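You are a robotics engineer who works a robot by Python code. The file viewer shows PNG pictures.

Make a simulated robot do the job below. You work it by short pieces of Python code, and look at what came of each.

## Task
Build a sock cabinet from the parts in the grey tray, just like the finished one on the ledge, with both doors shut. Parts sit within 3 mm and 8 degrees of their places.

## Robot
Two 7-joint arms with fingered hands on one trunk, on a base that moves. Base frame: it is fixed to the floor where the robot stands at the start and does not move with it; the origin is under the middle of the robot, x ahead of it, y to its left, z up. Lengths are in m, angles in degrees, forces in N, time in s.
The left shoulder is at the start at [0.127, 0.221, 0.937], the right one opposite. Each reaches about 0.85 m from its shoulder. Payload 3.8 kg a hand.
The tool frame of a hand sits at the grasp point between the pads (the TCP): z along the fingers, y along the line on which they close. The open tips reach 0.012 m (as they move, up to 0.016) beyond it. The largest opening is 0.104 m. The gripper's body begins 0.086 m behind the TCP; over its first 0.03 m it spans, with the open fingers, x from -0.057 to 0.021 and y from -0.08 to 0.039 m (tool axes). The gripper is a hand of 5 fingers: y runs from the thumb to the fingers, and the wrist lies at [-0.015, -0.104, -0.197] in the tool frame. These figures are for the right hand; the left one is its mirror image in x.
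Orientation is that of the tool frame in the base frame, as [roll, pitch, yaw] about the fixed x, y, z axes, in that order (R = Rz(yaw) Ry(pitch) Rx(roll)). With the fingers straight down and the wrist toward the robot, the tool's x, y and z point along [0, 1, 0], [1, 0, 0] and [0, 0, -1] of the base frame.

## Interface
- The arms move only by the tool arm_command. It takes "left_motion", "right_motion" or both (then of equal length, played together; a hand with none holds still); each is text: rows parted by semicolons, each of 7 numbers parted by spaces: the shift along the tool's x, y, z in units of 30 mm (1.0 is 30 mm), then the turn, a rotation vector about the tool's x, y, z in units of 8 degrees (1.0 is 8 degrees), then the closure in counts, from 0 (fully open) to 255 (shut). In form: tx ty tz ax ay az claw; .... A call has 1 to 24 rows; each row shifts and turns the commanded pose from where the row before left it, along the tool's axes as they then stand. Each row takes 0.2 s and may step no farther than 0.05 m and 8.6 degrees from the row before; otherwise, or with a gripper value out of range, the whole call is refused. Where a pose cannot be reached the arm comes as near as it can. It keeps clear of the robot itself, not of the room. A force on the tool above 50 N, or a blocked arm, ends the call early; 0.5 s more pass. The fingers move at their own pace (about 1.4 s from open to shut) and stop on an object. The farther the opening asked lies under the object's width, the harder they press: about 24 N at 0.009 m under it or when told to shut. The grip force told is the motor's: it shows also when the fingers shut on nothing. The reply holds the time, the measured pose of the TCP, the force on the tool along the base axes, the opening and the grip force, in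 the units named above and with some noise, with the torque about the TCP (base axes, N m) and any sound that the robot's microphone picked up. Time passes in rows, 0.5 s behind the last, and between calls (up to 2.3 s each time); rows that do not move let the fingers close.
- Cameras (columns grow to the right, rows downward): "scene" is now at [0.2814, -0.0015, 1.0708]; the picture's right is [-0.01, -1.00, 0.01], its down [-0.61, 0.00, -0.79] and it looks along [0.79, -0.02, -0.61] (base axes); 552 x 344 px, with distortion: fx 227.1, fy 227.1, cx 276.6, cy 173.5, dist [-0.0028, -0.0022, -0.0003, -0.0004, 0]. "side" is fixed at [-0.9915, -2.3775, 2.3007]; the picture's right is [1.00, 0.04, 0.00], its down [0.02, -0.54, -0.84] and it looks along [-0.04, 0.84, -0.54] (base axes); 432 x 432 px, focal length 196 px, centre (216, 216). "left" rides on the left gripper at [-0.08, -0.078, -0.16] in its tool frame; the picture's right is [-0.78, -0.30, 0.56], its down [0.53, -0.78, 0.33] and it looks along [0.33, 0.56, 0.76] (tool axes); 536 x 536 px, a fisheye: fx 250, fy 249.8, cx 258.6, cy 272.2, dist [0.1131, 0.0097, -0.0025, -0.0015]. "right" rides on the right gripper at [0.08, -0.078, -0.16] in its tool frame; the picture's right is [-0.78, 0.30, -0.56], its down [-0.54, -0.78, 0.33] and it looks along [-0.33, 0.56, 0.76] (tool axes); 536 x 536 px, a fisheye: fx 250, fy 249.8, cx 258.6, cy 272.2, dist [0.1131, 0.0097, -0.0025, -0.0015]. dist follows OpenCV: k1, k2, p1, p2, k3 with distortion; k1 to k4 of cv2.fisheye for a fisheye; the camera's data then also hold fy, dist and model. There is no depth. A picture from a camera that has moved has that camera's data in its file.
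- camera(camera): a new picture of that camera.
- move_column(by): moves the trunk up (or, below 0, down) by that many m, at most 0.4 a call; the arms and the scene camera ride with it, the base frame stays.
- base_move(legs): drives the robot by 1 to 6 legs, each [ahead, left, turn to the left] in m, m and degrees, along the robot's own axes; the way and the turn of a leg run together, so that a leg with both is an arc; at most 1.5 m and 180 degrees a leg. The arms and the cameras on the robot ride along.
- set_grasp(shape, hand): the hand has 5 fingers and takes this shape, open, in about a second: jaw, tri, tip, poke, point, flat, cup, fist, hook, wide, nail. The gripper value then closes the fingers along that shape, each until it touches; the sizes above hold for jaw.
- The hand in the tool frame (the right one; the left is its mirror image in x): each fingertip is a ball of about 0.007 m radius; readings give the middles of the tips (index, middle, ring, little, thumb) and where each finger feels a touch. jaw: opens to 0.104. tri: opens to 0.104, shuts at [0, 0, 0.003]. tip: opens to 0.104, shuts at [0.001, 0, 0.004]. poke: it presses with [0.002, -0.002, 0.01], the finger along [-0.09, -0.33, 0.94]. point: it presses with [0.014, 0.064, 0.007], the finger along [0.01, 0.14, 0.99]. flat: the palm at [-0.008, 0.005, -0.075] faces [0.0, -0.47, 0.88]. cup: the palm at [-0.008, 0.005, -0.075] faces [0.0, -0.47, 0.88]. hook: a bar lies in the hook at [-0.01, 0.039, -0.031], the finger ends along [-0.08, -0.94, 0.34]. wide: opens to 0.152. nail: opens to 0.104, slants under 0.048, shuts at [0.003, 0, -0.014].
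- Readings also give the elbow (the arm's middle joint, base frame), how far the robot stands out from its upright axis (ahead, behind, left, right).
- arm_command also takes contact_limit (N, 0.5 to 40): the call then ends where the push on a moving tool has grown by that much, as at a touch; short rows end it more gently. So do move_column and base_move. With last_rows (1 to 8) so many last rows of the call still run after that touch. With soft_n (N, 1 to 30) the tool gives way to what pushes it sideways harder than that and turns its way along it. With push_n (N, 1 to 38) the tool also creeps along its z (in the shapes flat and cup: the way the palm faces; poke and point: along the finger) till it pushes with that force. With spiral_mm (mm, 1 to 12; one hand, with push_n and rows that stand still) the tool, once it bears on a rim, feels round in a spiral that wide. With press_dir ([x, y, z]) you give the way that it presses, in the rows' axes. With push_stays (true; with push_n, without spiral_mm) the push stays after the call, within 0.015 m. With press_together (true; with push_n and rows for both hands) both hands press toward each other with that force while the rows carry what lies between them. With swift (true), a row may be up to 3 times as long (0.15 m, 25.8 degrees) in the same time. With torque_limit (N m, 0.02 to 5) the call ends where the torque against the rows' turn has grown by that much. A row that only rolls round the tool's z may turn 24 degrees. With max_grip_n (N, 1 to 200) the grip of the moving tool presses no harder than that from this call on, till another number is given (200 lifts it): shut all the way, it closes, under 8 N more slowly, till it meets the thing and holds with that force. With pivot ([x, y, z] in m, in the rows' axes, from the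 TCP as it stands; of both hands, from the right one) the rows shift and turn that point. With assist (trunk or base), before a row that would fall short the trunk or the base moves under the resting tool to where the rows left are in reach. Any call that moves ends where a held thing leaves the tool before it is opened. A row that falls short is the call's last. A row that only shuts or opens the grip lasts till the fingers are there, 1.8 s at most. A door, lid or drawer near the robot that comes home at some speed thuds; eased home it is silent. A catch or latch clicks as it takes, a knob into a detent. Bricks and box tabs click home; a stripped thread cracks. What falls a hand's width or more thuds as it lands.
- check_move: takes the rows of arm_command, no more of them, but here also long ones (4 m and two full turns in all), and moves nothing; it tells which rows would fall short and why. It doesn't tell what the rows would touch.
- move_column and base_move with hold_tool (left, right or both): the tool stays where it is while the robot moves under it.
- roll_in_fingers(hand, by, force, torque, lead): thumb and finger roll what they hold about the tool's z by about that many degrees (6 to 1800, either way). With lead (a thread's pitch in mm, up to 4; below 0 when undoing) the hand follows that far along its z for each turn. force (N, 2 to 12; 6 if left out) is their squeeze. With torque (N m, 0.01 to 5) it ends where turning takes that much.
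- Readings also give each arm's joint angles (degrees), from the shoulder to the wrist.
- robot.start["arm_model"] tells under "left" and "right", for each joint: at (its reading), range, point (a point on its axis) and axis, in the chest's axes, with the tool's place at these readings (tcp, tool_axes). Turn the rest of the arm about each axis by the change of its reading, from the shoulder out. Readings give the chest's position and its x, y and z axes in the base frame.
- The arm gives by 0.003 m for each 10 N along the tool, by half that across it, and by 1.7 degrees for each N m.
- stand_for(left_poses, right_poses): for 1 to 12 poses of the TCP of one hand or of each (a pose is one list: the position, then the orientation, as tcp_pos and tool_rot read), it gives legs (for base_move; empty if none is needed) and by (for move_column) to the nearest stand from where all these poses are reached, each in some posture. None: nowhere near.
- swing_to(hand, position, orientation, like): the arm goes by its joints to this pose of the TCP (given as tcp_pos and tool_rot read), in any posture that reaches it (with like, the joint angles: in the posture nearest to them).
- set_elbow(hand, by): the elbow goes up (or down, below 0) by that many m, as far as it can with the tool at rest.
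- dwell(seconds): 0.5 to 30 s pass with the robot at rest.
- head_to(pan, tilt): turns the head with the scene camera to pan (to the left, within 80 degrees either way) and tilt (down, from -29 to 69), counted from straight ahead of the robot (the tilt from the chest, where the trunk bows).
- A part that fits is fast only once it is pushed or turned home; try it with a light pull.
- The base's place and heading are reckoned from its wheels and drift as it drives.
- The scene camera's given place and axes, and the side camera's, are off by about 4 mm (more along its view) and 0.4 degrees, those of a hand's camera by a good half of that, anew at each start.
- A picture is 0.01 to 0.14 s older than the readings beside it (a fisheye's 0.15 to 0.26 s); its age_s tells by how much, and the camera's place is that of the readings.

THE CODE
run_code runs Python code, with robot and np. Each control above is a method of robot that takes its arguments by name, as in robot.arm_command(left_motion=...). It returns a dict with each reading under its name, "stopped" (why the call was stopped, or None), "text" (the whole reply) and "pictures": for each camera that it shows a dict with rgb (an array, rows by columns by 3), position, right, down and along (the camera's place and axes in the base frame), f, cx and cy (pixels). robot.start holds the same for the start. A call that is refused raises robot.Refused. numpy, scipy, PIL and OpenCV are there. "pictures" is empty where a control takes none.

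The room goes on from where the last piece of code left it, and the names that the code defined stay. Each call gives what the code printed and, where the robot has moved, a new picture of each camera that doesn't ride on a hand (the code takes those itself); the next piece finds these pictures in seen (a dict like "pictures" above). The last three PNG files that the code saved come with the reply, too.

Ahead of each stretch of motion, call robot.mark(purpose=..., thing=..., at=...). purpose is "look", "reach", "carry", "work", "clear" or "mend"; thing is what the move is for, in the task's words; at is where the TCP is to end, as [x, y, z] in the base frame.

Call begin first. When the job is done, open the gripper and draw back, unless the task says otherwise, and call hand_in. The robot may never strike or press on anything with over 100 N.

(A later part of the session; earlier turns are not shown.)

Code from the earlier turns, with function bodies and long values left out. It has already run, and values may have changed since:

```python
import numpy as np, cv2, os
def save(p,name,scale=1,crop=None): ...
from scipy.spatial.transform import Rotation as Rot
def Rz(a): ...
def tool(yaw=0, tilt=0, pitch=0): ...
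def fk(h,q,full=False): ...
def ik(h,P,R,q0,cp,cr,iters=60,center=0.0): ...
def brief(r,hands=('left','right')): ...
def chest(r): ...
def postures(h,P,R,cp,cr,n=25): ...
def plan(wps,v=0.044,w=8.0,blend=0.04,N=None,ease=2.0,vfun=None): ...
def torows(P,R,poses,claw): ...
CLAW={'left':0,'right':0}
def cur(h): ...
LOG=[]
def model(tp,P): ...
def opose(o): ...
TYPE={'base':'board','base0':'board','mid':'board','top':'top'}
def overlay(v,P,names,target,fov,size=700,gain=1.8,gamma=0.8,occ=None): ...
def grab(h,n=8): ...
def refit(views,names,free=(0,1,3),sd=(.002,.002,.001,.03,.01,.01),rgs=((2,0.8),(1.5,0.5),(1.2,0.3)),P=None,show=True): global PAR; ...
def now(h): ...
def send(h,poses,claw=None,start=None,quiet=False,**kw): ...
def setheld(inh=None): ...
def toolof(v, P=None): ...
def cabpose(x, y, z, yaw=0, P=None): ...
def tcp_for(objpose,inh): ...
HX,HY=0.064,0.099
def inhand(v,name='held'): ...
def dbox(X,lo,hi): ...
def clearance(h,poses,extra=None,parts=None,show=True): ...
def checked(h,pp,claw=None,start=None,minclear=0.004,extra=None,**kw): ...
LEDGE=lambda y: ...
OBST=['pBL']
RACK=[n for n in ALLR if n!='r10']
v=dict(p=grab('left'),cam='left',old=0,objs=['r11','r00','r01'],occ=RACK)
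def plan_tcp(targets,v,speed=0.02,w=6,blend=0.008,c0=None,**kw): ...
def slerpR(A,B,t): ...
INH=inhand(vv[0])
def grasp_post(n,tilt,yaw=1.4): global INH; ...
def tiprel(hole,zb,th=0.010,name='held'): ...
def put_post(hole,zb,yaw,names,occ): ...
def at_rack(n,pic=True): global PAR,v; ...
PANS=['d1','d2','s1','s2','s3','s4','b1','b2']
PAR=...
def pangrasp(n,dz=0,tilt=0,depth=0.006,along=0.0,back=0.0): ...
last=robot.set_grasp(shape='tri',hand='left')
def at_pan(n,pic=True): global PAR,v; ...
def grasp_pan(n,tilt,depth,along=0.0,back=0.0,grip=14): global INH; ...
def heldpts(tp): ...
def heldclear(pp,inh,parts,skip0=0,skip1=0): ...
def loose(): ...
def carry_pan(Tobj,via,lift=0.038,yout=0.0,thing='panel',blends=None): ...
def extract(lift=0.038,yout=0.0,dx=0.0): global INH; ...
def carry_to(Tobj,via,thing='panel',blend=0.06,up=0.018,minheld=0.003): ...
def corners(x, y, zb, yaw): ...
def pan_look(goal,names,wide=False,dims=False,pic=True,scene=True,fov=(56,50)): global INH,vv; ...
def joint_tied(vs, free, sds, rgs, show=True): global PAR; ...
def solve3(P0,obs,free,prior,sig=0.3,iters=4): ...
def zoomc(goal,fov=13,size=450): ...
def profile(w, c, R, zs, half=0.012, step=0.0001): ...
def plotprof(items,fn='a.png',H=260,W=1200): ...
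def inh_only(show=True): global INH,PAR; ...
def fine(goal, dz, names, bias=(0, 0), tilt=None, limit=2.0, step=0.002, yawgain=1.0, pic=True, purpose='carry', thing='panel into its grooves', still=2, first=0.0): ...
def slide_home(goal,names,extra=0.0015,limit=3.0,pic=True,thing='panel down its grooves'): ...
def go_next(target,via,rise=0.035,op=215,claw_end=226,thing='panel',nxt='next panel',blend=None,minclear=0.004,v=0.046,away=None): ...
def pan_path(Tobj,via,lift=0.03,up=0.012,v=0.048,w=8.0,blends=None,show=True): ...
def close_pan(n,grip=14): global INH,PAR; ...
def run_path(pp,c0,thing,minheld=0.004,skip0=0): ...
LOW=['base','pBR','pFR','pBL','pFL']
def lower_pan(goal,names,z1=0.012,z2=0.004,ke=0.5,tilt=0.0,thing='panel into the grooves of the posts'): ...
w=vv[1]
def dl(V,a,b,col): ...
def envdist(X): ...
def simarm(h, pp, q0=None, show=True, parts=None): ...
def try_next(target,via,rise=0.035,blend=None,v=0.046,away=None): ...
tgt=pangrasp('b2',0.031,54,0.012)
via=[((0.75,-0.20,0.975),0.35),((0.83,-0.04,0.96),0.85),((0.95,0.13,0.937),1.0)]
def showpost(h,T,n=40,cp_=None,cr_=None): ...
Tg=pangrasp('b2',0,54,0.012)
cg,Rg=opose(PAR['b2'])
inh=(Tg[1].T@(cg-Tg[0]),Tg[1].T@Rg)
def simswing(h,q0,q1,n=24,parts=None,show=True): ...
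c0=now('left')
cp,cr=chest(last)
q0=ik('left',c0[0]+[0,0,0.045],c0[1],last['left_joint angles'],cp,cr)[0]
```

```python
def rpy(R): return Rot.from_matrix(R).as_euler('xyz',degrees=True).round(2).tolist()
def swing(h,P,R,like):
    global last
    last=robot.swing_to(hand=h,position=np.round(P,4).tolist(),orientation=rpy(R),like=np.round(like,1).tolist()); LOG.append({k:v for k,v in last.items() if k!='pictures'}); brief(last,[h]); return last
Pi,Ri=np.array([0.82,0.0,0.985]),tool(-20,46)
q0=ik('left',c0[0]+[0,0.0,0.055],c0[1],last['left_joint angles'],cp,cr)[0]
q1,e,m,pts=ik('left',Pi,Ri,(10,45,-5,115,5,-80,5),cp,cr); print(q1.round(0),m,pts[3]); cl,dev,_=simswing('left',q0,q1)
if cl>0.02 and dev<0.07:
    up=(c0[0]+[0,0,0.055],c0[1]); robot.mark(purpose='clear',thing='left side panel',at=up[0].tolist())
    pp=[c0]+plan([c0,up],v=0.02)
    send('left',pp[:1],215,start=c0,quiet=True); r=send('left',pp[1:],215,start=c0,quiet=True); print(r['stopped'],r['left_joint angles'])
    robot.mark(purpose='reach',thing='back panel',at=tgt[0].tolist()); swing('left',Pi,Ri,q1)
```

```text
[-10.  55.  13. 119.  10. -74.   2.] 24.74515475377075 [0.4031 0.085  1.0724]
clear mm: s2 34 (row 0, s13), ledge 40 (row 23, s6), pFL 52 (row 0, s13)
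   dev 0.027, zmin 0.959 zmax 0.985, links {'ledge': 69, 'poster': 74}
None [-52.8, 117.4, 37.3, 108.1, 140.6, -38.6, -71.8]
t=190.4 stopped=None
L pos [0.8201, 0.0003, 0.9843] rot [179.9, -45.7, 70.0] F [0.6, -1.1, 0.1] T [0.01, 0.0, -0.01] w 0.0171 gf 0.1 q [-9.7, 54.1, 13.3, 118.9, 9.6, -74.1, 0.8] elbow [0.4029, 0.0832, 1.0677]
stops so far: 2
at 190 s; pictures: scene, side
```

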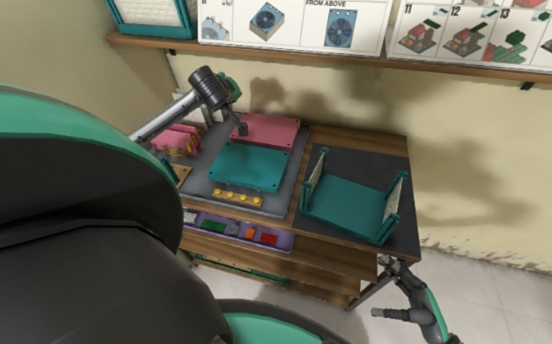

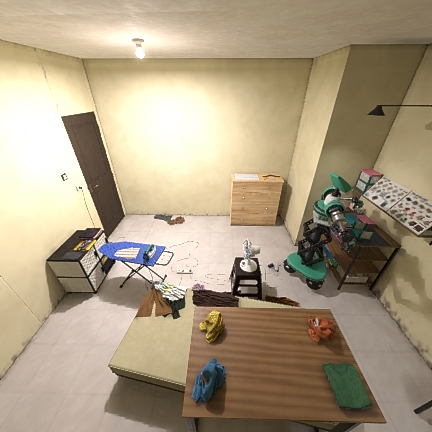

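```python
def chk(h,poses,c0=None,claw=None):
    c0=c0 or now(h); t=robot.check_move(**{h+'_motion':';'.join(torows(*c0,poses,claw or CLAW[h]))})['text']; return t.split('\n'+h+' fingertips')[0][:600]
c0=now('left')
pp=plan([c0,((0.88,0.04,0.945),tool(-5,55)),((0.972,0.10,0.936),tgt[1]),tgt],blend=[0.04,0.03],v=0.04,vfun=lambda p:0.016+0.5*np.linalg.norm(p-tgt[0]))
print(len(pp)); clearance('left',pp,parts=OBST+RACK+PANS+loose()); print(chk('left',pp)); o_=simarm('left',pp)
Th=tcp_for(cabpose(HX,0,0.116,0),inh); Tb=tcp_for(cabpose(HX,0,0,0),inh)
route=[pp[len(pp)//2],tgt,Tg,tgt,(np.array([0.975,0.0,0.937]),tgt[1]),(np.array([0.87,-0.12,0.96]),tool(-10,54)),(np.array([0.80,-0.22,1.035]),tool(-12,54)),Th,Tb]
print(chk('left',route)); pr=plan([c0]+route,blend=0.0001); o_=simarm('left',pr)
for (q,e,m,pts),(P,R) in list(zip(o_,pr))[::3]: print(P.round(3),q.round(0),round(m))
```

```text
9
clear mm: ledge 10 (row 4, s0), back 14 (row 8, s8), model 27 (row 8, s0)
every row is in reach
arm: max err 0.0000, least margin 28, end q [ 48.  44. -17.  40. -12. -49.   1.] elbow [ 0.557 -0.019  1.103]
  links clear mm: ledge 22 (row 4), model 39 (row 8), back 132 (row 8)
every row is in reach
arm: max err 0.0012, least margin 0, end q [  37.   -7.  -44.   72.  -44. -105.   19.] elbow [ 0.48  -0.258  1.011]
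  links clear mm: ledge 15 (row 3), model 45 (row 6), pFR 69 (row 27)
[0.833 0.009 0.981] [ -6.  55.  10. 115.   8. -74.   2.] 29
[0.93  0.073 0.945] [ 26.  48. -13.  78.  -8. -69.   5.] 46
[0.983 0.176 0.928] [ 48.  44. -17.  39. -13. -48.   2.] 37
[0.98  0.105 0.935] [ 43.  41. -18.  52. -14. -60.   5.] 50
[ 0.961 -0.016  0.94 ] [ 41.  34. -21.  66. -19. -75.   8.] 40
[ 0.878 -0.111  0.958] [ 27.  36. -23.  97. -19. -89.   7.] 26
[ 0.814 -0.2    1.02 ] [  32.   29.  -30.  110.  -24. -107.    2.] 8
[ 0.78  -0.316  1.034] [  40.   11.  -40.  101.  -35. -115.    2.] 0
[ 0.758 -0.421  1.013] [  43.   -7.  -43.   81.  -44. -114.    8.] 1
[ 0.758 -0.421  0.917] [  37.   -7.  -44.   72.  -44. -105.   19.] 10
at 190 s; pictures: scene, side
```

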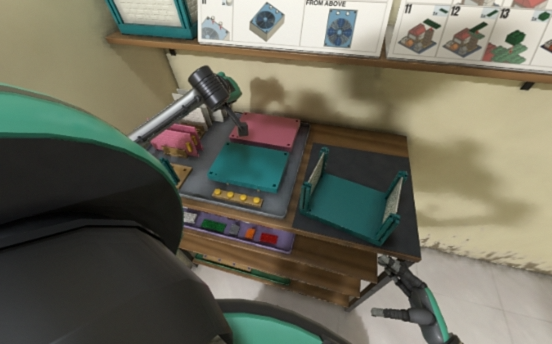

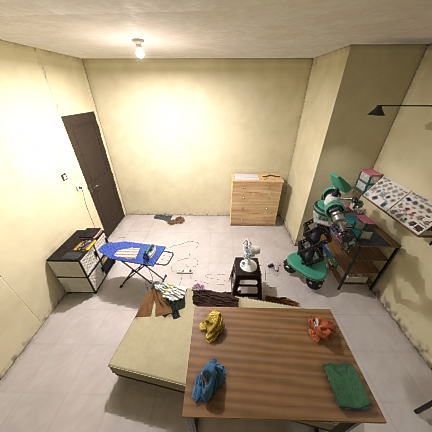

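```python
pp=plan([c0,((0.87,0.025,0.938),tool(-5,56)),((0.972,0.09,0.935),tgt[1]),tgt],blend=[0.04,0.03],v=0.04,vfun=lambda p:0.016+0.5*np.linalg.norm(p-tgt[0]))
clearance('left',pp,parts=OBST+RACK+PANS+loose())
r=checked('left',pp+[tgt]*2,215,start=c0,minclear=0.008)
if r: at_pan('b2')
```

```text
clear mm: ledge 13 (row 6, s0), back 14 (row 9, s8), model 27 (row 9, s0)
clear mm: ledge 13 (row 6, s0), back 14 (row 9, s8), model 27 (row 9, s0)
t=193.1 stopped=None
L pos [0.9835, 0.1762, 0.9335] rot [-179.9, -53.9, 90.8] F [-0.1, -0.2, 0.4] T [0.0, 0.04, 0.0] w 0.0171 gf 0.0 q [47.6, 43.4, -14.8, 39.6, -13.2, -48.4, 0.1] elbow [0.5583, -0.0221, 1.103]
left_mean force: [-0.13, -0.09, 0.45]
right_mean force: [-0.05, 0.32, 0.16]
left joints allow a turn about the tool's z of: [30.0, -30.0]
stops so far: 2
  err mm [ 0.4 -0.3 -0.9] deg [-0.1   0.06 -0.22]
hand really at [0.9841 0.1785 0.9334] reading off by [ 0.6  2.3 -0.1] [('s4', 128, 0.22), ('b1', 154, 0.16), ('b2', 139, 0.36), ('top', 5, 1.04)]
b2 [0.9832 0.1792 0.8143] [ 1.1  0.  -0.3] moved mm [ 0.2 -0.1  0. ] sd [0.16 0.17 0.  ] [(136, 0.33)]
at 193 s; pictures: scene, side, a.png
```

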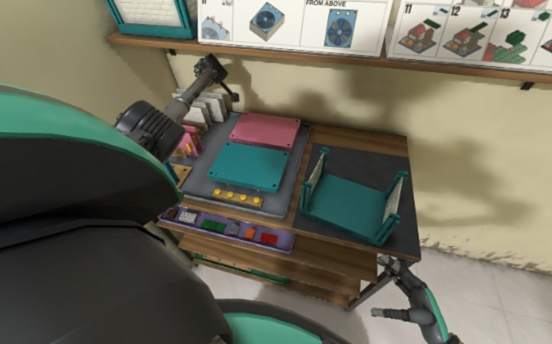

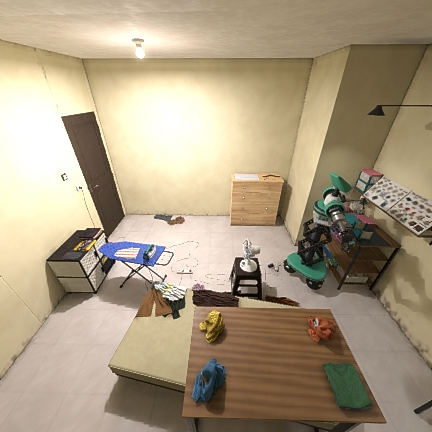

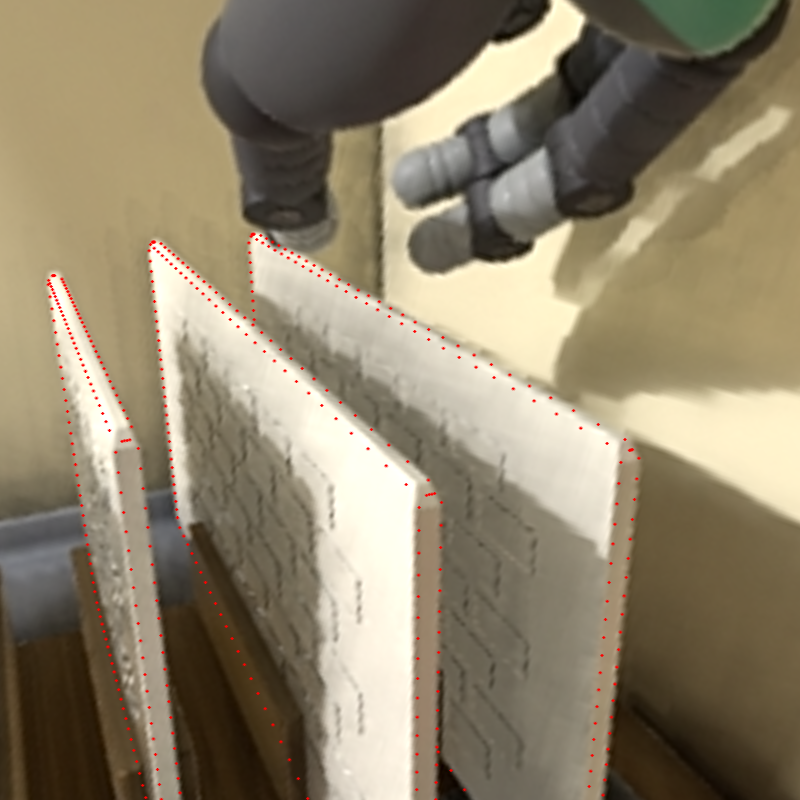

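```python
def down_pan(n,tilt,depth,along=0.0,back=0.0,op=228,ke=0.5,limit=3):
    c0=now('left'); e=cur('left')[0]-c0[0]; T=pangrasp(n,0,tilt,depth,along,back)
    pp,_=plan_tcp([(T[0]+[0,0,depth+0.013],T[1]),T],v,speed=0.005,c0=c0,ease=0); pp=[(P+ke*e*min(1,(i+1)/2),R) for i,(P,R) in enumerate(pp)]
    robot.mark(purpose='reach',thing={'side':'side panel','back':'back panel','door':'door'}[TYPE[n]],at=T[0].tolist())
    r=checked('left',pp,op,start=c0,contact_limit=limit)
    if r is None: return False
    print('short of the grip pose by',((cur('left')[0]+toolof(v)[0]-v['p']['tool'][0]-T[0])*1000).round(1)); return not r['stopped']
if down_pan('b2',54,0.012,back=0.001): close_pan('b2')
```

```text
clear mm: back 14 (row 1, s8), ledge 18 (row 0, s0), model 32 (row 0, s0)
t=194.9 stopped=None
L pos [0.9836, 0.1753, 0.9022] rot [179.4, -54.1, 92.0] F [-0.8, -0.5, 0.2] T [0.03, -0.02, -0.01] w 0.0113 gf 0.0 q [50.1, 40.6, -16.8, 31.2, -18.3, -43.5, 5.8] elbow [0.5678, -0.0339, 1.1024]
left joints allow a turn about the tool's z of: [20.0, -20.0]
stops so far: 2
  err mm [ 0.5  1.1 -1.6] deg [ 0.04 -0.22  0.18]
short of the grip pose by [ 0.3  1.3 -1.3]
t=196.0 stopped=None
L pos [0.9839, 0.1754, 0.9026] rot [179.5, -54.1, 91.9] F [0.6, -0.8, 0.5] T [-0.02, 0.03, -0.05] w 0.0025 gf 13.8 q [50.1, 40.6, -16.7, 31.3, -18.2, -43.5, 5.8] elbow [0.5678, -0.0339, 1.1024]
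left_mean force: [0.28, 0.14, -0.29]
left_touch: [[-0.0086, 0.0005, 0.0033], [0.0094, 0.002, 0.0035], -, -, [-0.0002, -0.0017, 0.0019]]
right_mean force: [0.23, 0.25, -0.06]
left joints allow a turn about the tool's z of: [20.0, -20.0]
stops so far: 2
  err mm [ 0.6  1.2 -1.1] deg [ 0.03 -0.14  0.16]
[[-0.0072, 0.0051, 0.0034], [0.0088, 0.0071, 0.0035], [0.0251, -0.0072, -0.0588], [0.0363, -0.0077, -0.0653], [-0.0002, -0.008, 0.0016]]
hand really at [0.9846 0.1758 0.903 ] reading off by [0.7 0.4 0.4] [('s4', 109, 0.29), ('b1', 142, 0.76), ('top', 26, 0.44)]
held [0.9842 0.1805 0.8143] [ 0.48  0.   -0.49] moved mm [1.  1.3 0. ] sd [0.26 0.21 0.  ] [(87, 0.49)]
(array([-0.0691, -0.0006,  0.0559]), array([[-0.0063,  0.5873,  0.8094],
       [ 0.9999,  0.0163, -0.004 ],
       [-0.0156,  0.8092, -0.5873]]))
at 196 s; pictures: scene, side, a.png
```

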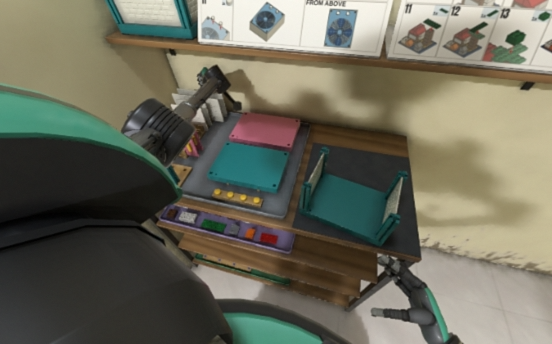

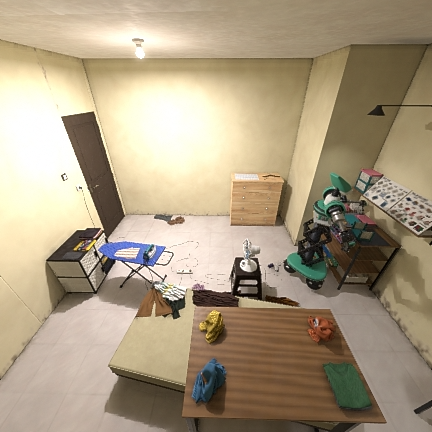

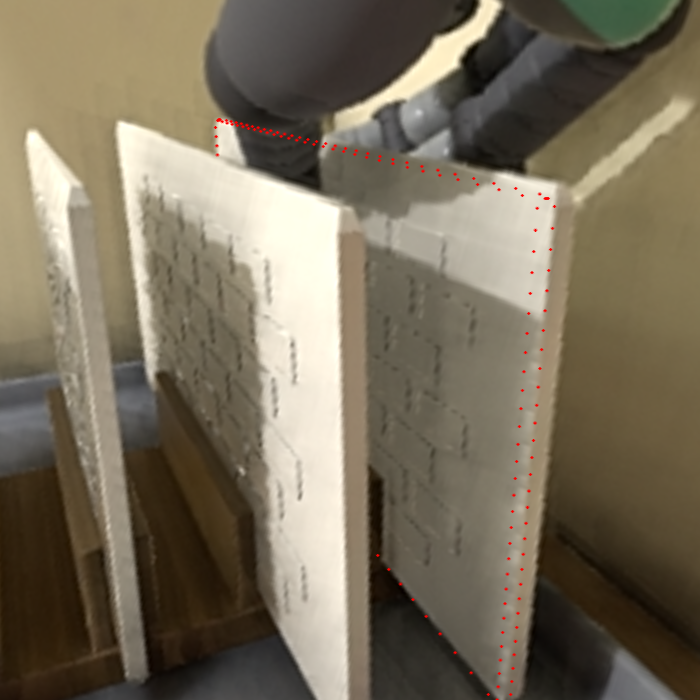

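```python
c0=now('left'); pp=plan([c0,(c0[0]+[0,0,0.036],c0[1])],v=0.012)
robot.mark(purpose='carry',thing='back panel out of its slot',at=pp[-1][0].tolist())
r=checked('left',pp+[pp[-1]]*2,255,start=c0,minclear=0.005)
def held_only(occ,pic=True,sd=(.003,.003,.002,.05,.04,.05),fov=70):
    global PAR,INH,w
    setheld(); w=dict(p=grab('left'),cam='left',old=0,occ=occ,objs=['held']); old=INH
    PAR=refit([w],['held'],free=range(6),sd=sd,rgs=((12,4),(9,3),(7,2.5),(5,2),(4,1.2),(3,0.8),(2,0.6),(1.3,0.3))); INH=inhand(w)
    print('change in hand mm',((INH[0]-old[0])*1000).round(1),'deg',np.degrees(Rot.from_matrix(INH[1]@old[1].T).as_rotvec()).round(1))
    if pic: save(overlay(w,PAR,['held'],PAR['held'][:3]+[0,-0.04,0.05],fov,800,gain=1.4,gamma=0.9,occ=occ),'a.png')
if r: held_only(PANS+loose())
```

```text
clear mm: ledge 9 (row 4, s0), back 14 (row 0, s8), model 24 (row 4, s0)
t=197.6 stopped=None
L pos [0.9816, 0.1753, 0.9392] rot [179.2, -54.1, 91.9] F [-1.0, 0.4, -1.6] T [-0.01, 0.01, 0.0] w 0.0018 gf 13.8 q [47.0, 43.6, -14.3, 41.3, -13.5, -49.7, 0.5] elbow [0.5575, -0.0197, 1.1008]
left_mean force: [-0.29, -0.12, -0.56]
left_touch: [[-0.0082, 0.002, 0.0033], [0.0104, 0.0025, 0.0024], -, -, [0.0004, -0.0019, 0.0021]]
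right_mean force: [0.21, -0.04, -0.35]
left joints allow a turn about the tool's z of: [30.0, -30.0]
stops so far: 2
  err mm [-1.5  1.4 -0.4] deg [-0.01 -0.29 -0.03]
held [0.9807 0.1779 0.852 ] [ 2.3  -0.31 -0.53] moved mm [-0.9 -2.2  1.6] sd [0.19 0.26 0.15] [(107, 0.38)]
change in hand mm [ 0.  -1.  -2.7] deg [ 1.7 -0.4 -1. ]
at 198 s; pictures: scene, side, a.png
```

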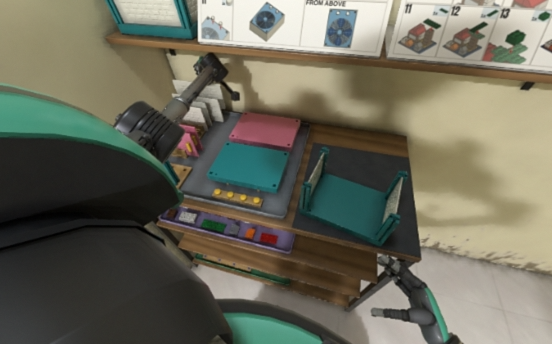

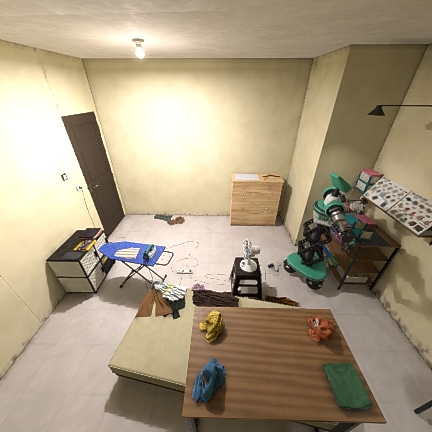

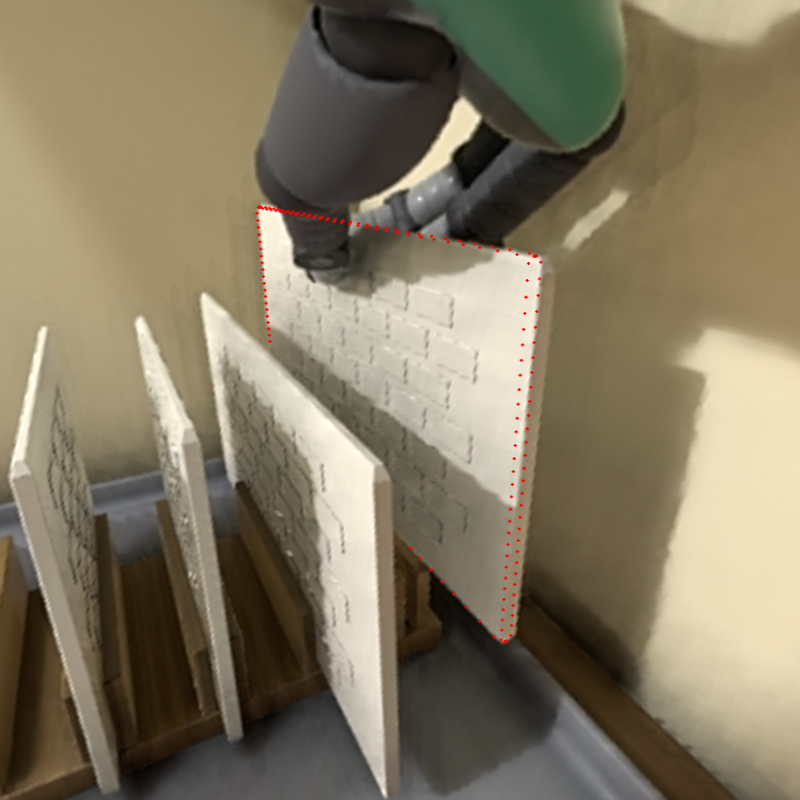

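```python
def path2(Tobj,via,up=0.010,v=0.044,w=8.0,blends=None,v0=0.02,show=True):
    c0=now('left'); Th=tcp_for(Tobj,INH)
    wps=[c0]+[(np.array(p,float),slerpR(c0[1],Th[1],t) if np.isscalar(t) else t) for p,t in via]+[(Th[0]+[0,0,up],Th[1]),Th]
    pp=plan(wps,blend=blends or [0.04]*len(via)+[0.01],v=v,w=w,vfun=lambda p:min(0.014+0.5*np.linalg.norm(p-Th[0]),v0+0.4*np.linalg.norm(p-c0[0])))
    if show:
        print(len(pp),'rows to',Th[0]); heldclear(pp,INH,OBST+RACK+PANS+loose()); clearance('left',pp,parts=OBST+RACK+PANS+loose())
        q=pp if len(pp)<=24 else [pp[int(i)] for i in np.linspace(0,len(pp)-1,24).round()]; print(chk('left',q,c0)); simarm('left',pp)
    return pp,c0
c0=now('left'); R0=c0[1]
pp,c0=path2(cabpose(HX,0,0.119,0),[((0.984,-0.04,0.9396),R0),((0.88,-0.10,0.945),Rz(-12)@R0),((0.815,-0.17,1.04),Rz(-22)@R0),((0.785,-0.32,1.046),Rz(-20)@R0)],blends=[0.025,0.03,0.03,0.05,0.01])
```

```text
20 rows to [ 0.7596 -0.4212  1.0343]
held clear mm: pBR 10 (row 19), pBL 10 (row 19), top 11 (row 5), s1 20 (row 19), s2 20 (row 19)
clear mm: ledge 7 (row 12, s9), back 14 (row 0, s8), model 26 (row 0, s0)
every row is in reach
arm: max err 0.0008, least margin 0, end q [  45.   -7.  -43.   82.  -44. -115.    5.] elbow [ 0.508 -0.268  1.038]
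  links clear mm: ledge 20 (row 6), model 38 (row 0), pFL 109 (row 16)
at 198 s; pictures: scene, side
```

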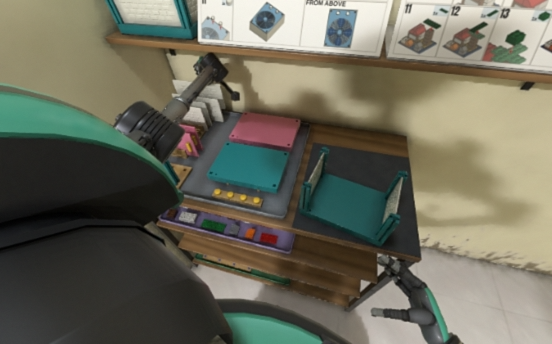

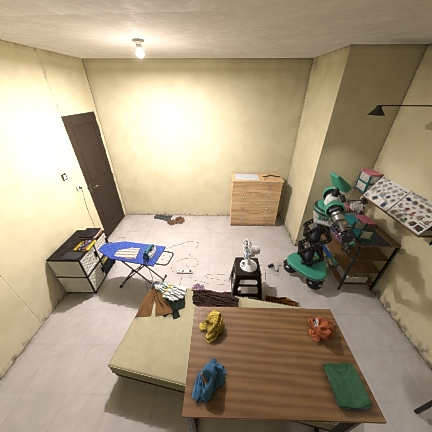

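```python
pp,c0=path2(cabpose(HX,0,0.118,0),[((0.984,-0.04,0.9396),R0),((0.865,-0.10,0.945),Rz(-14)@R0),((0.797,-0.16,1.038),Rz(-26)@R0),((0.775,-0.32,1.044),Rz(-22)@R0)],blends=[0.025,0.03,0.03,0.05,0.01])
r=run_path(pp,c0,'back panel to the rear posts',minheld=0.006)
G=(HX,0,0.1,0)
if r: o=pan_look(G,LOW,wide=True,fov=(80,46))
```

```text
20 rows to [ 0.7596 -0.4212  1.0333]
held clear mm: pBR 9 (row 19), pBL 9 (row 19), top 11 (row 5), s1 20 (row 19), s2 20 (row 19)
clear mm: ledge 8 (row 6, s0), back 14 (row 0, s8), model 26 (row 0, s0)
every row is in reach
arm: max err 0.0009, least margin 0, end q [  45.   -7.  -43.   82.  -44. -115.    5.] elbow [ 0.508 -0.268  1.038]
  links clear mm: ledge 20 (row 6), model 38 (row 0), pFL 110 (row 17)
held clear mm: pBR 9 (row 19), pBL 9 (row 19), top 11 (row 5), s1 20 (row 19), s2 20 (row 19)
clear mm: ledge 8 (row 6, s0), back 14 (row 0, s8), model 26 (row 0, s0)
t=202.1 stopped=None
L pos [0.7593, -0.423, 1.0322] rot [-179.9, -54.2, 78.5] F [0.3, -0.7, -0.9] T [-0.01, -0.02, 0.01] w 0.0018 gf 13.8 q [46.0, -6.1, -43.6, 82.1, -42.5, -115.0, 5.9] elbow [0.5095, -0.2677, 1.0411]
left_mean force: [0.0, -0.3, -0.77]
left_touch: [[-0.0092, 0.0022, 0.0041], [0.0099, 0.0014, 0.0029], -, -, [-0.0004, -0.0019, 0.0018]]
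right_mean force: [-0.13, -0.23, 0.0]
left joints allow a turn about the tool's z of: [50.0, -40.0]
stops so far: 2
  err mm [-0.3 -1.8 -1.1] deg [-0.2   0.03 -0.06]
held [ 0.7589 -0.4201  0.9441] [-8.27  0.35  1.52] moved [ 0.6 -0.2 -0.9] sd [0.55 0.57 0.55]
base [ 0.6951 -0.4066  0.8182] [-10.2] moved [-0.5 -0.2  0.8] sd [0.54 0.54 0.54]
  view left [ 0.6 -1.   1.5 -0.6 -1.1  1.9] [('held', 144, 0.17), ('base', 32, 0.33), ('pBR', 100, 0.13), ('pBL', 97, 0.4), ('pFL', 102, 0.28)]
  view right [-0.6  0.6 -0.8  0.2  0.5 -0.5] [('held', 121, 0.26), ('base', 59, 0.12), ('pBR', 26, 0.25), ('pFR', 119, 0.2), ('pBL', 36, 0.2), ('pFL', 117, 0.14)]
  view scene [ 0.2  0.1 -0.   0.1  0.1  0.4] [('held', 87, 0.22), ('base', 50, 0.16), ('pBR', 19, 0.36), ('pFR', 83, 0.46), ('pBL', 36, 0.3), ('pFL', 12, 0.54)]
lower corners off mm [[4.24, -1.96, 14.65], [-2.02, -2.07, 15.79]] rot [0.32 1.53 1.92]
at 202 s; pictures: scene, side, a.png
```

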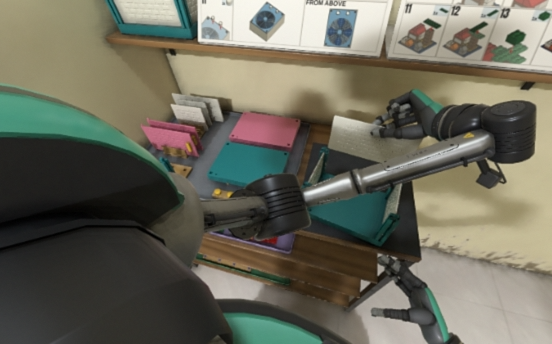

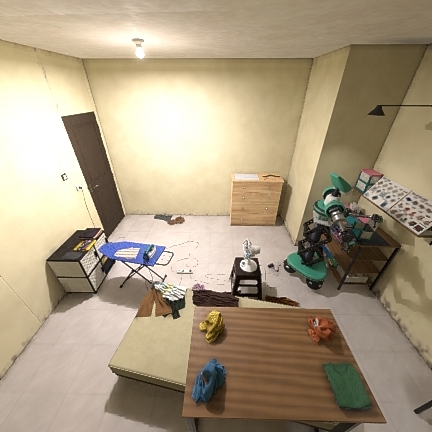

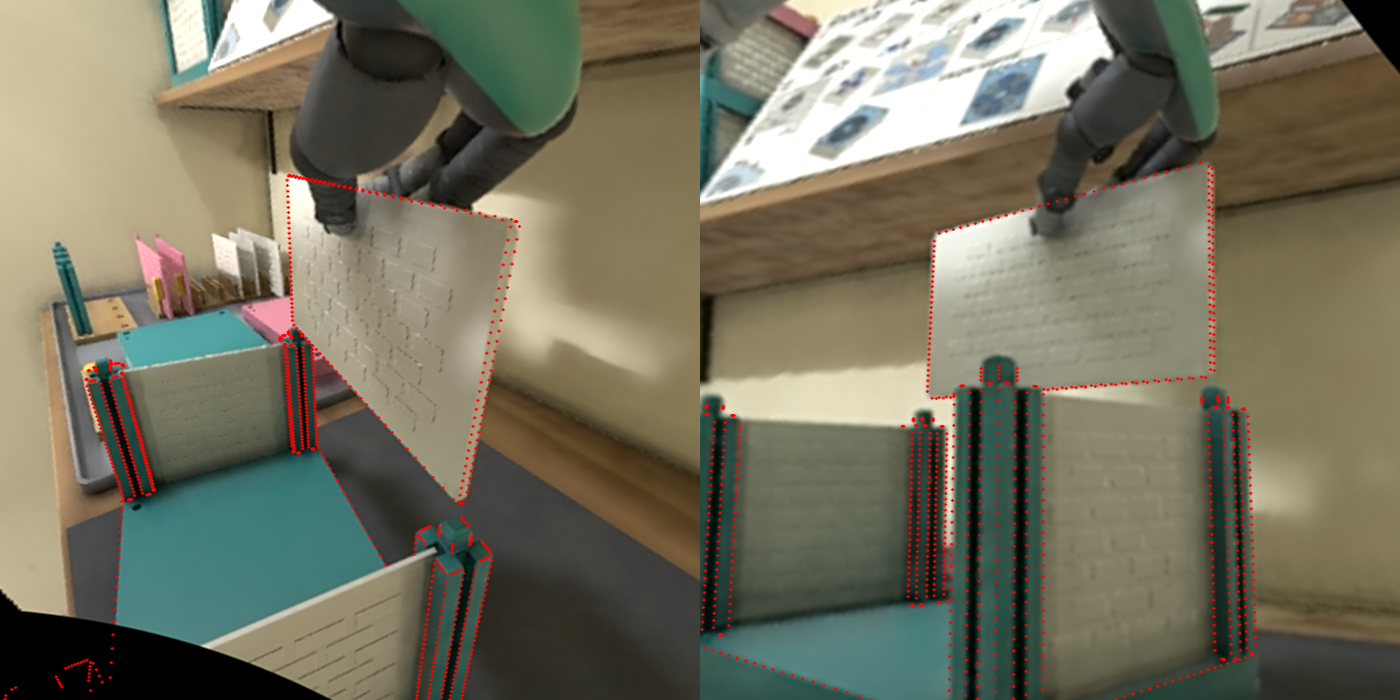

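```python
LOW=['base','pBR','pFR','pBL','pFL','s1','s2']
o=pan_look(G,LOW,dims=True,pic=False); print(PAR['back'])
o=lower_pan(G,LOW,z2=0.0035)
```

```text
lower corners off mm [[4.55, -1.4, 14.55], [-1.22, -1.5, 15.93]] rot [0.4  1.52 1.76]
[0.0035 0.1879 0.0998]
clear mm: ledge 56 (row 0, s9), pBR 109 (row 5, s7), s1 119 (row 5, s10)
t=204.0 stopped=None
L pos [0.7567, -0.4193, 1.0232] rot [177.7, -54.1, 79.1] F [0.5, 0.5, -1.1] T [0.02, 0.02, 0.01] w 0.0024 gf 14.4 q [45.2, -2.9, -46.9, 85.2, -39.9, -115.2, 8.5] elbow [0.5154, -0.2513, 1.0363]
left_mean force: [0.11, 0.01, -0.69]
left_touch: [[-0.0079, 0.0016, 0.0035], [0.0092, 0.0016, 0.0029], -, -, [0.0004, -0.0021, 0.0021]]
right_mean force: [-0.07, -0.43, 0.12]
left joints allow a turn about the tool's z of: [60.0, -40.0]
stops so far: 2
  err mm [0.7 0.3 1.1] deg [0.12 0.09 0.32]
held [ 0.7563 -0.4173  0.9346] [-10.33  -0.17   0.87] moved [-1.6 -0.8 -0.2] sd [0.55 0.57 0.54]
base [ 0.6957 -0.4063  0.818 ] [-10.17] moved [0.5 0.1 0. ] sd [0.54 0.54 0.53]
  view left [ 0.5 -0.7 -0.2 -0.5 -0.6 -0.9] [('held', 154, 0.19), ('base', 31, 0.18), ('pBR', 94, 0.12), ('pBL', 91, 0.36), ('pFL', 123, 0.27), ('s1', 21, 0.21), ('s2', 58, 0.31)]
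  view right [-0.5  0.5 -0.2 -0.  -0.  -0.6] [('held', 98, 0.18), ('base', 61, 0.14), ('pBR', 18, 0.17), ('pFR', 115, 0.21), ('pBL', 39, 0.17), ('pFL', 122, 0.14), ('s1', 16, 0.43), ('s2', 16, 0.08)]
  view scene [-0.2 -0.3 -0.3  0.3 -0.  -0.3] [('held', 82, 0.24), ('base', 58, 0.19), ('pBR', 15, 0.25), ('pFR', 74, 0.42), ('pBL', 25, 0.48), ('pFL', 16, 0.84), ('s1', 29, 0.18), ('s2', 31, 0.32)]
lower corners off mm [[-2.69, -0.11, 6.24], [-2.2, -0.11, 5.67]] rot [-0.17  0.87 -0.15]
at 204 s; pictures: scene, side, b.png
```

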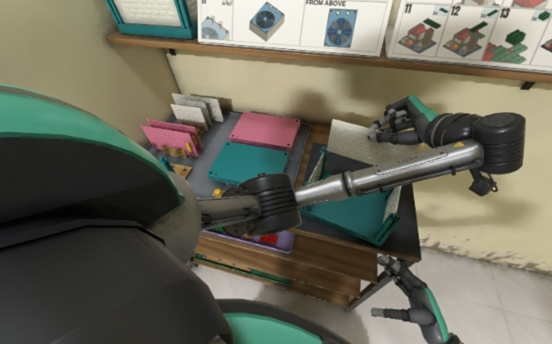

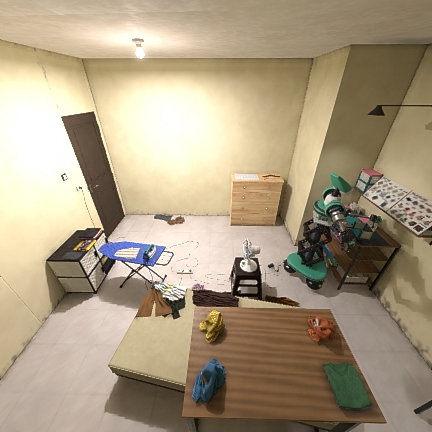

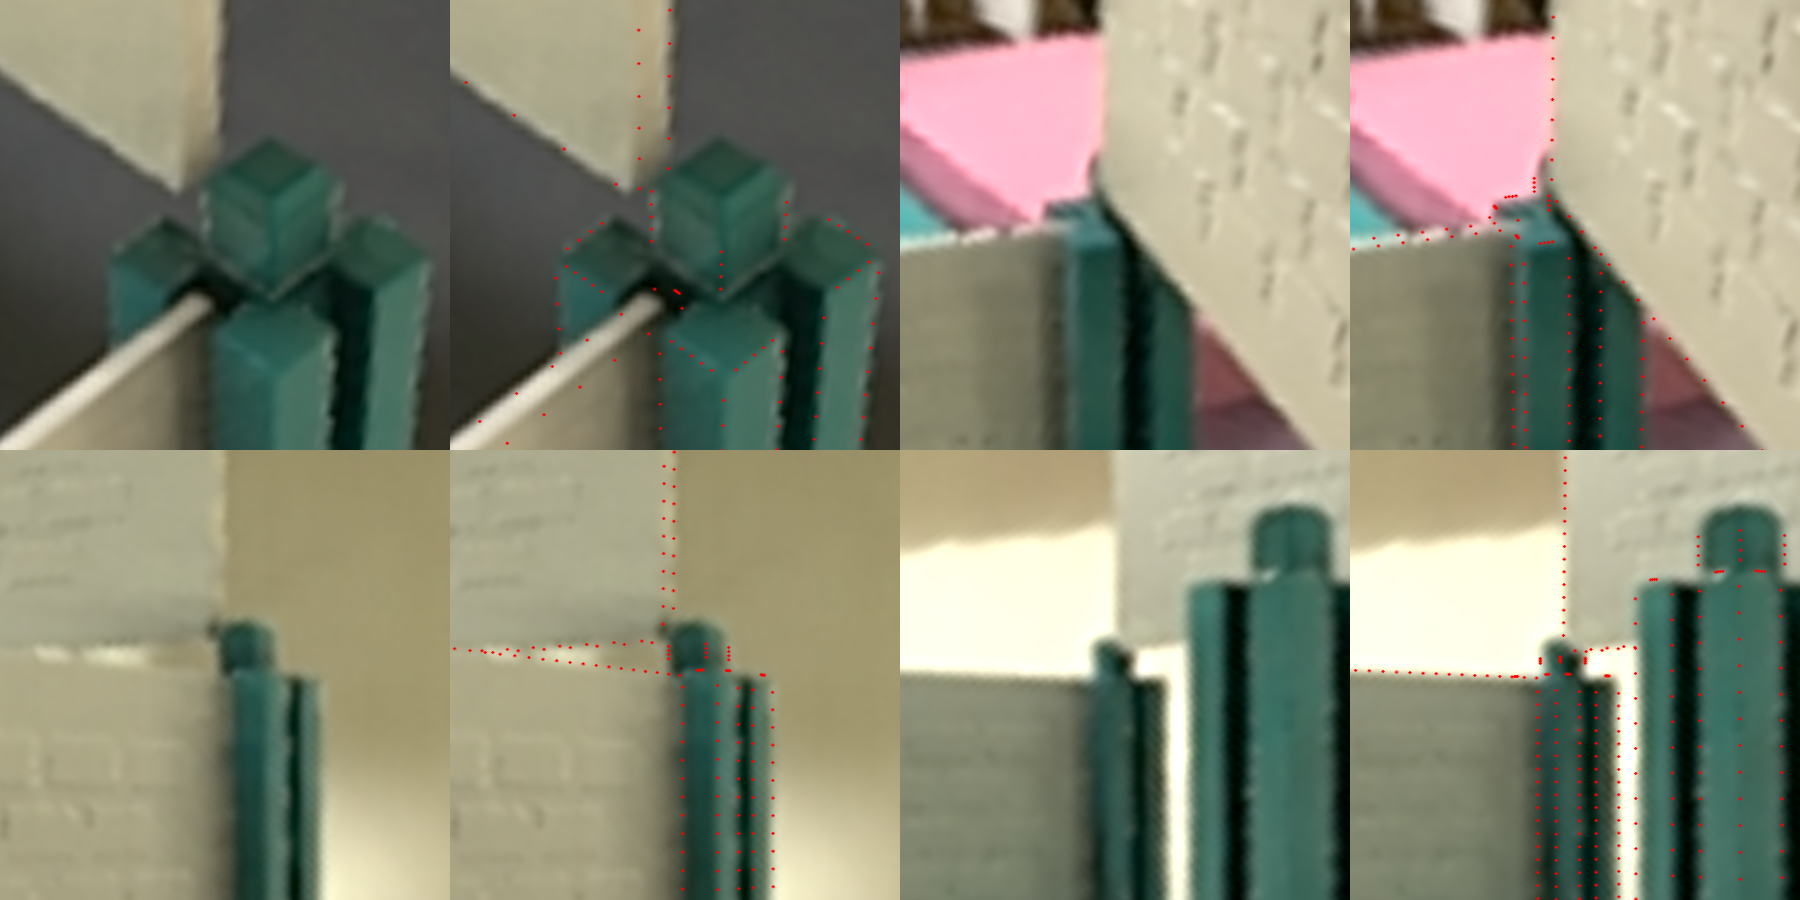

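```python
o=fine(G,0.0045,LOW,yawgain=0.7)
```

```text
t 205.4 stopped None F [0.7, 0.3, -0.5] T [-0.03, -0.01, 0.0] err [-0.5 -1.  -0.4]
lower corners off mm [[-0.63, -0.14, 0.95], [-0.05, -0.14, 0.35]] rot [-0.18  0.91 -0.18]
at 205 s; pictures: scene, side, b.png
```

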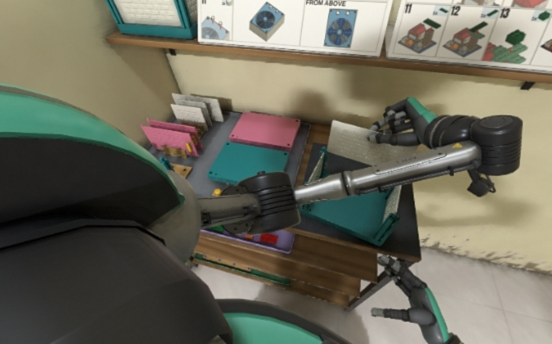

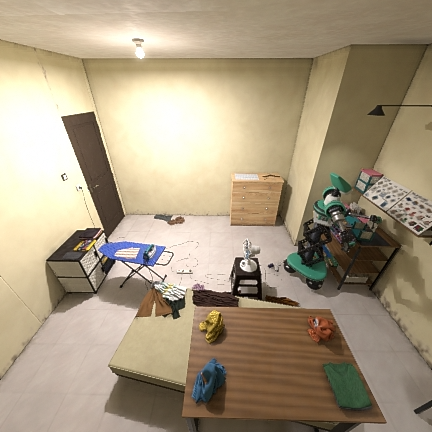

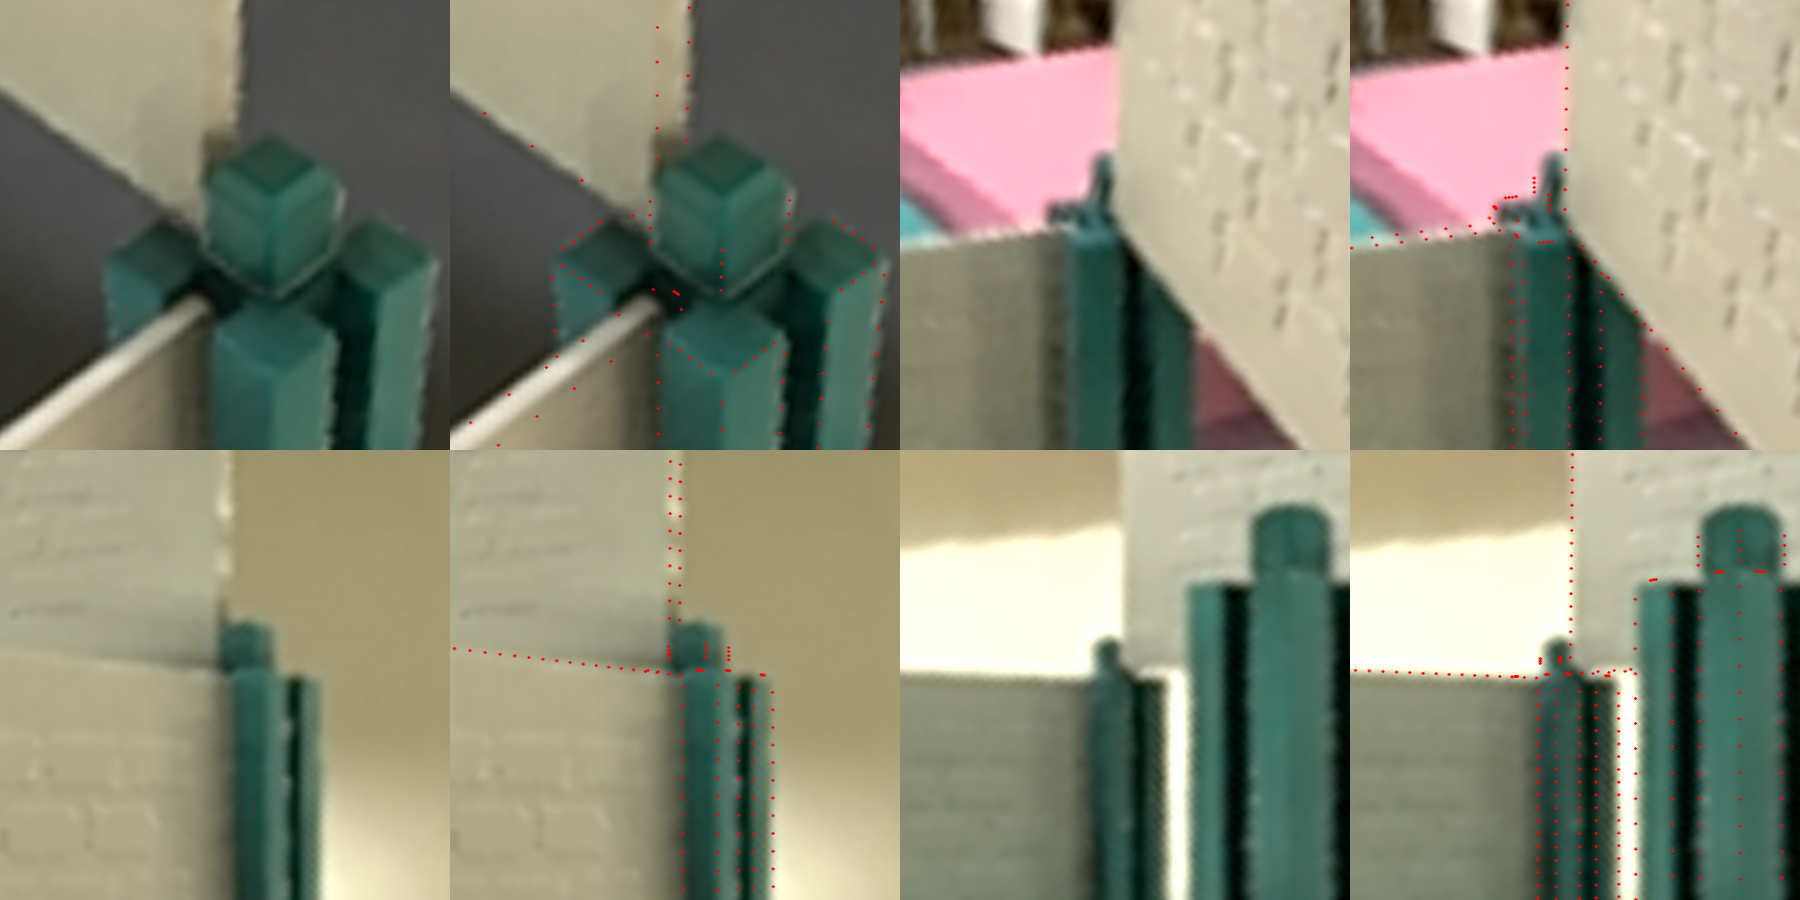

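```python
o=fine(G,0.005,LOW,yawgain=0.7)
```

```text
t 206.8 stopped None F [-1.0, 0.1, -0.8] T [0.01, -0.01, -0.04] err [-0.3 -0.6 -0.5]
lower corners off mm [[0.37, 0.54, -3.89], [0.53, 0.54, -4.37]] rot [-0.15  0.81 -0.05]
at 207 s; pictures: scene, side, b.png
```

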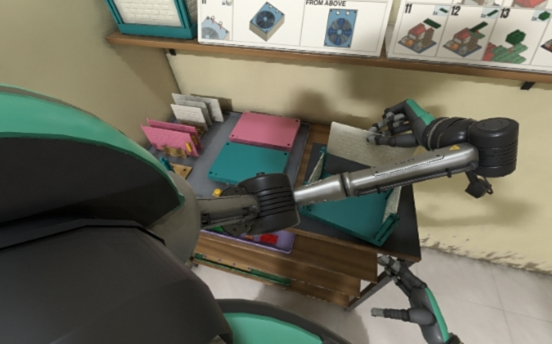

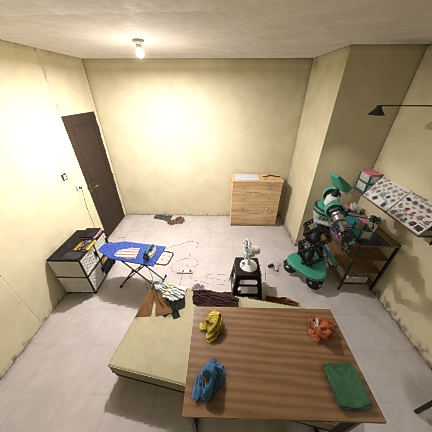

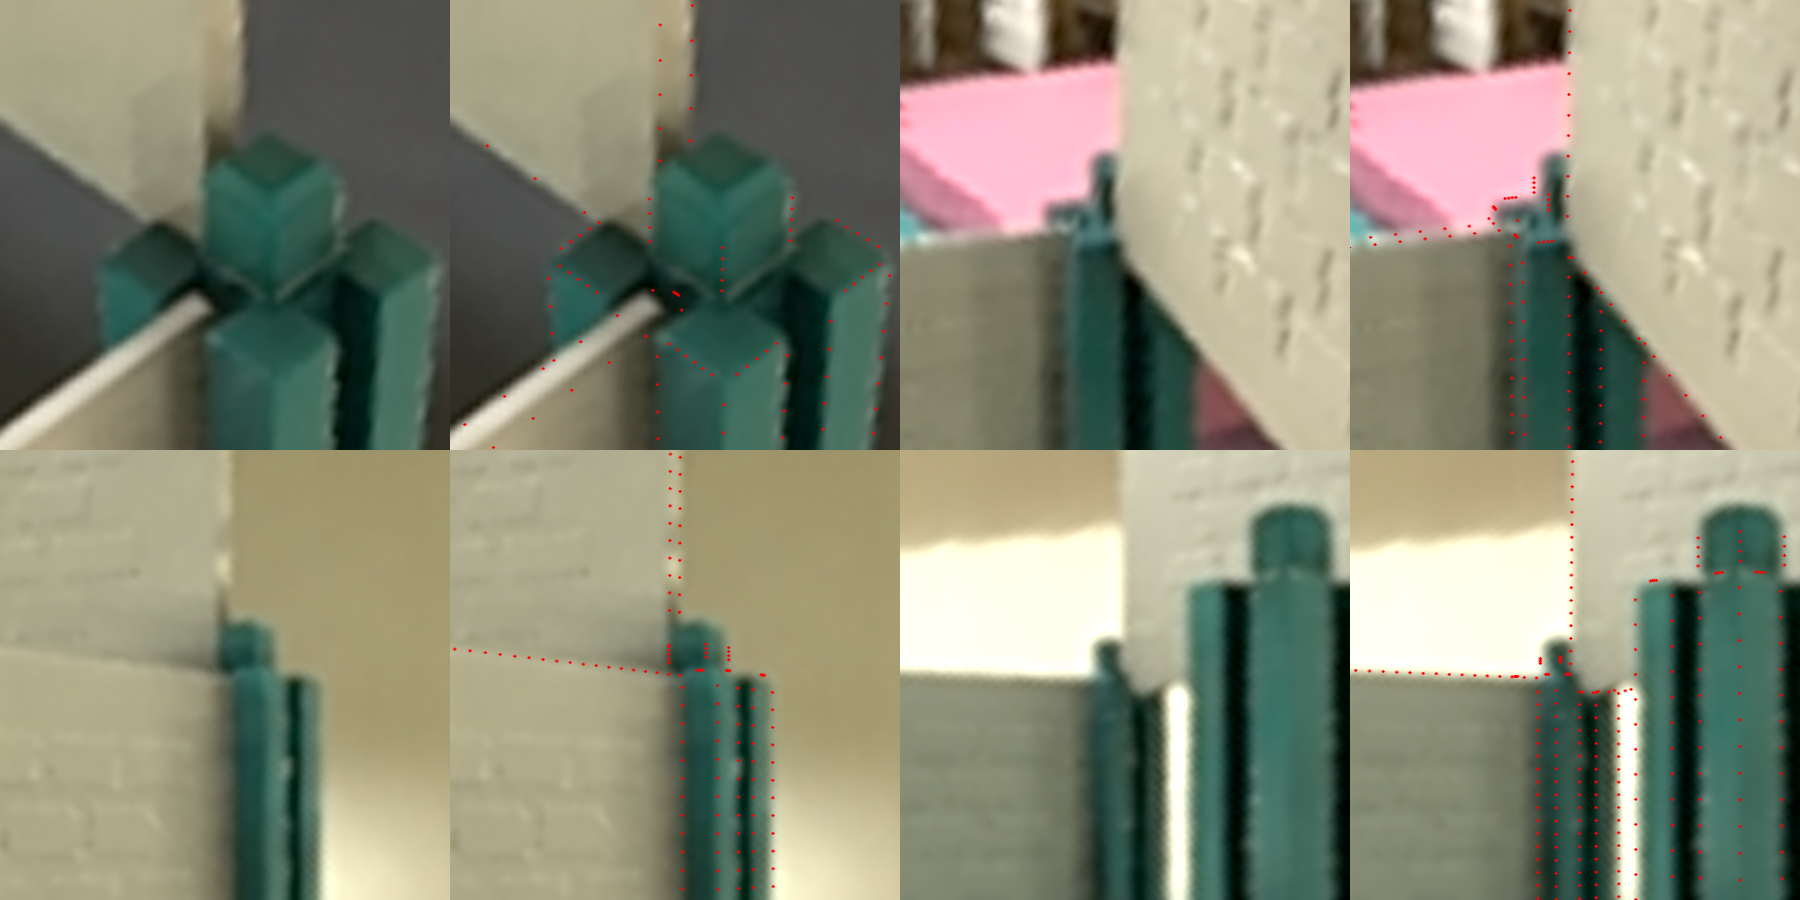

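```python
c0=now('left'); simarm('left',[(c0[0]-[0,0,d],c0[1]) for d in np.linspace(0,0.097,8)])
o=slide_home(G,LOW,extra=0.0005,thing='back panel down its grooves')
```

```text
arm: max err 0.0000, least margin 1, end q [  39.   -2.  -50.   75.  -39. -106.   22.] elbow [ 0.492 -0.241  1.011]
  links clear mm: pFR 65 (row 7), s1 76 (row 7), pFL 104 (row 7)
clear mm: pBR 14 (row 21, s5), s1 23 (row 21, s5), pFR 50 (row 21, s1)
t=211.8 stopped=None
L pos [0.7555, -0.4195, 0.9172] rot [176.4, -53.9, 80.2] F [-0.7, -0.6, -0.4] T [0.02, 0.0, -0.01] w 0.0015 gf 13.8 q [38.7, -1.7, -50.7, 75.9, -39.0, -106.5, 22.2] elbow [0.4915, -0.2399, 1.0097]
left_mean force: [0.41, 0.16, -0.28]
left_touch: [[-0.0079, 0.0017, 0.0046], [0.0093, 0.0024, 0.003], -, -, [-0.0004, -0.0017, 0.003]]
right_mean force: [0.09, 0.72, -0.24]
left joints allow a turn about the tool's z of: [120.0, -40.0]
stops so far: 2
  err mm [-1.5  0.6  0.8] deg [-0.22  0.19  0.14]
lower corners off mm [[-0.48, 1.19, -0.81], [-2.54, 1.18, 0.02]] rot [0.24 1.98 0.63]
at 212 s; pictures: scene, side, a.png
```

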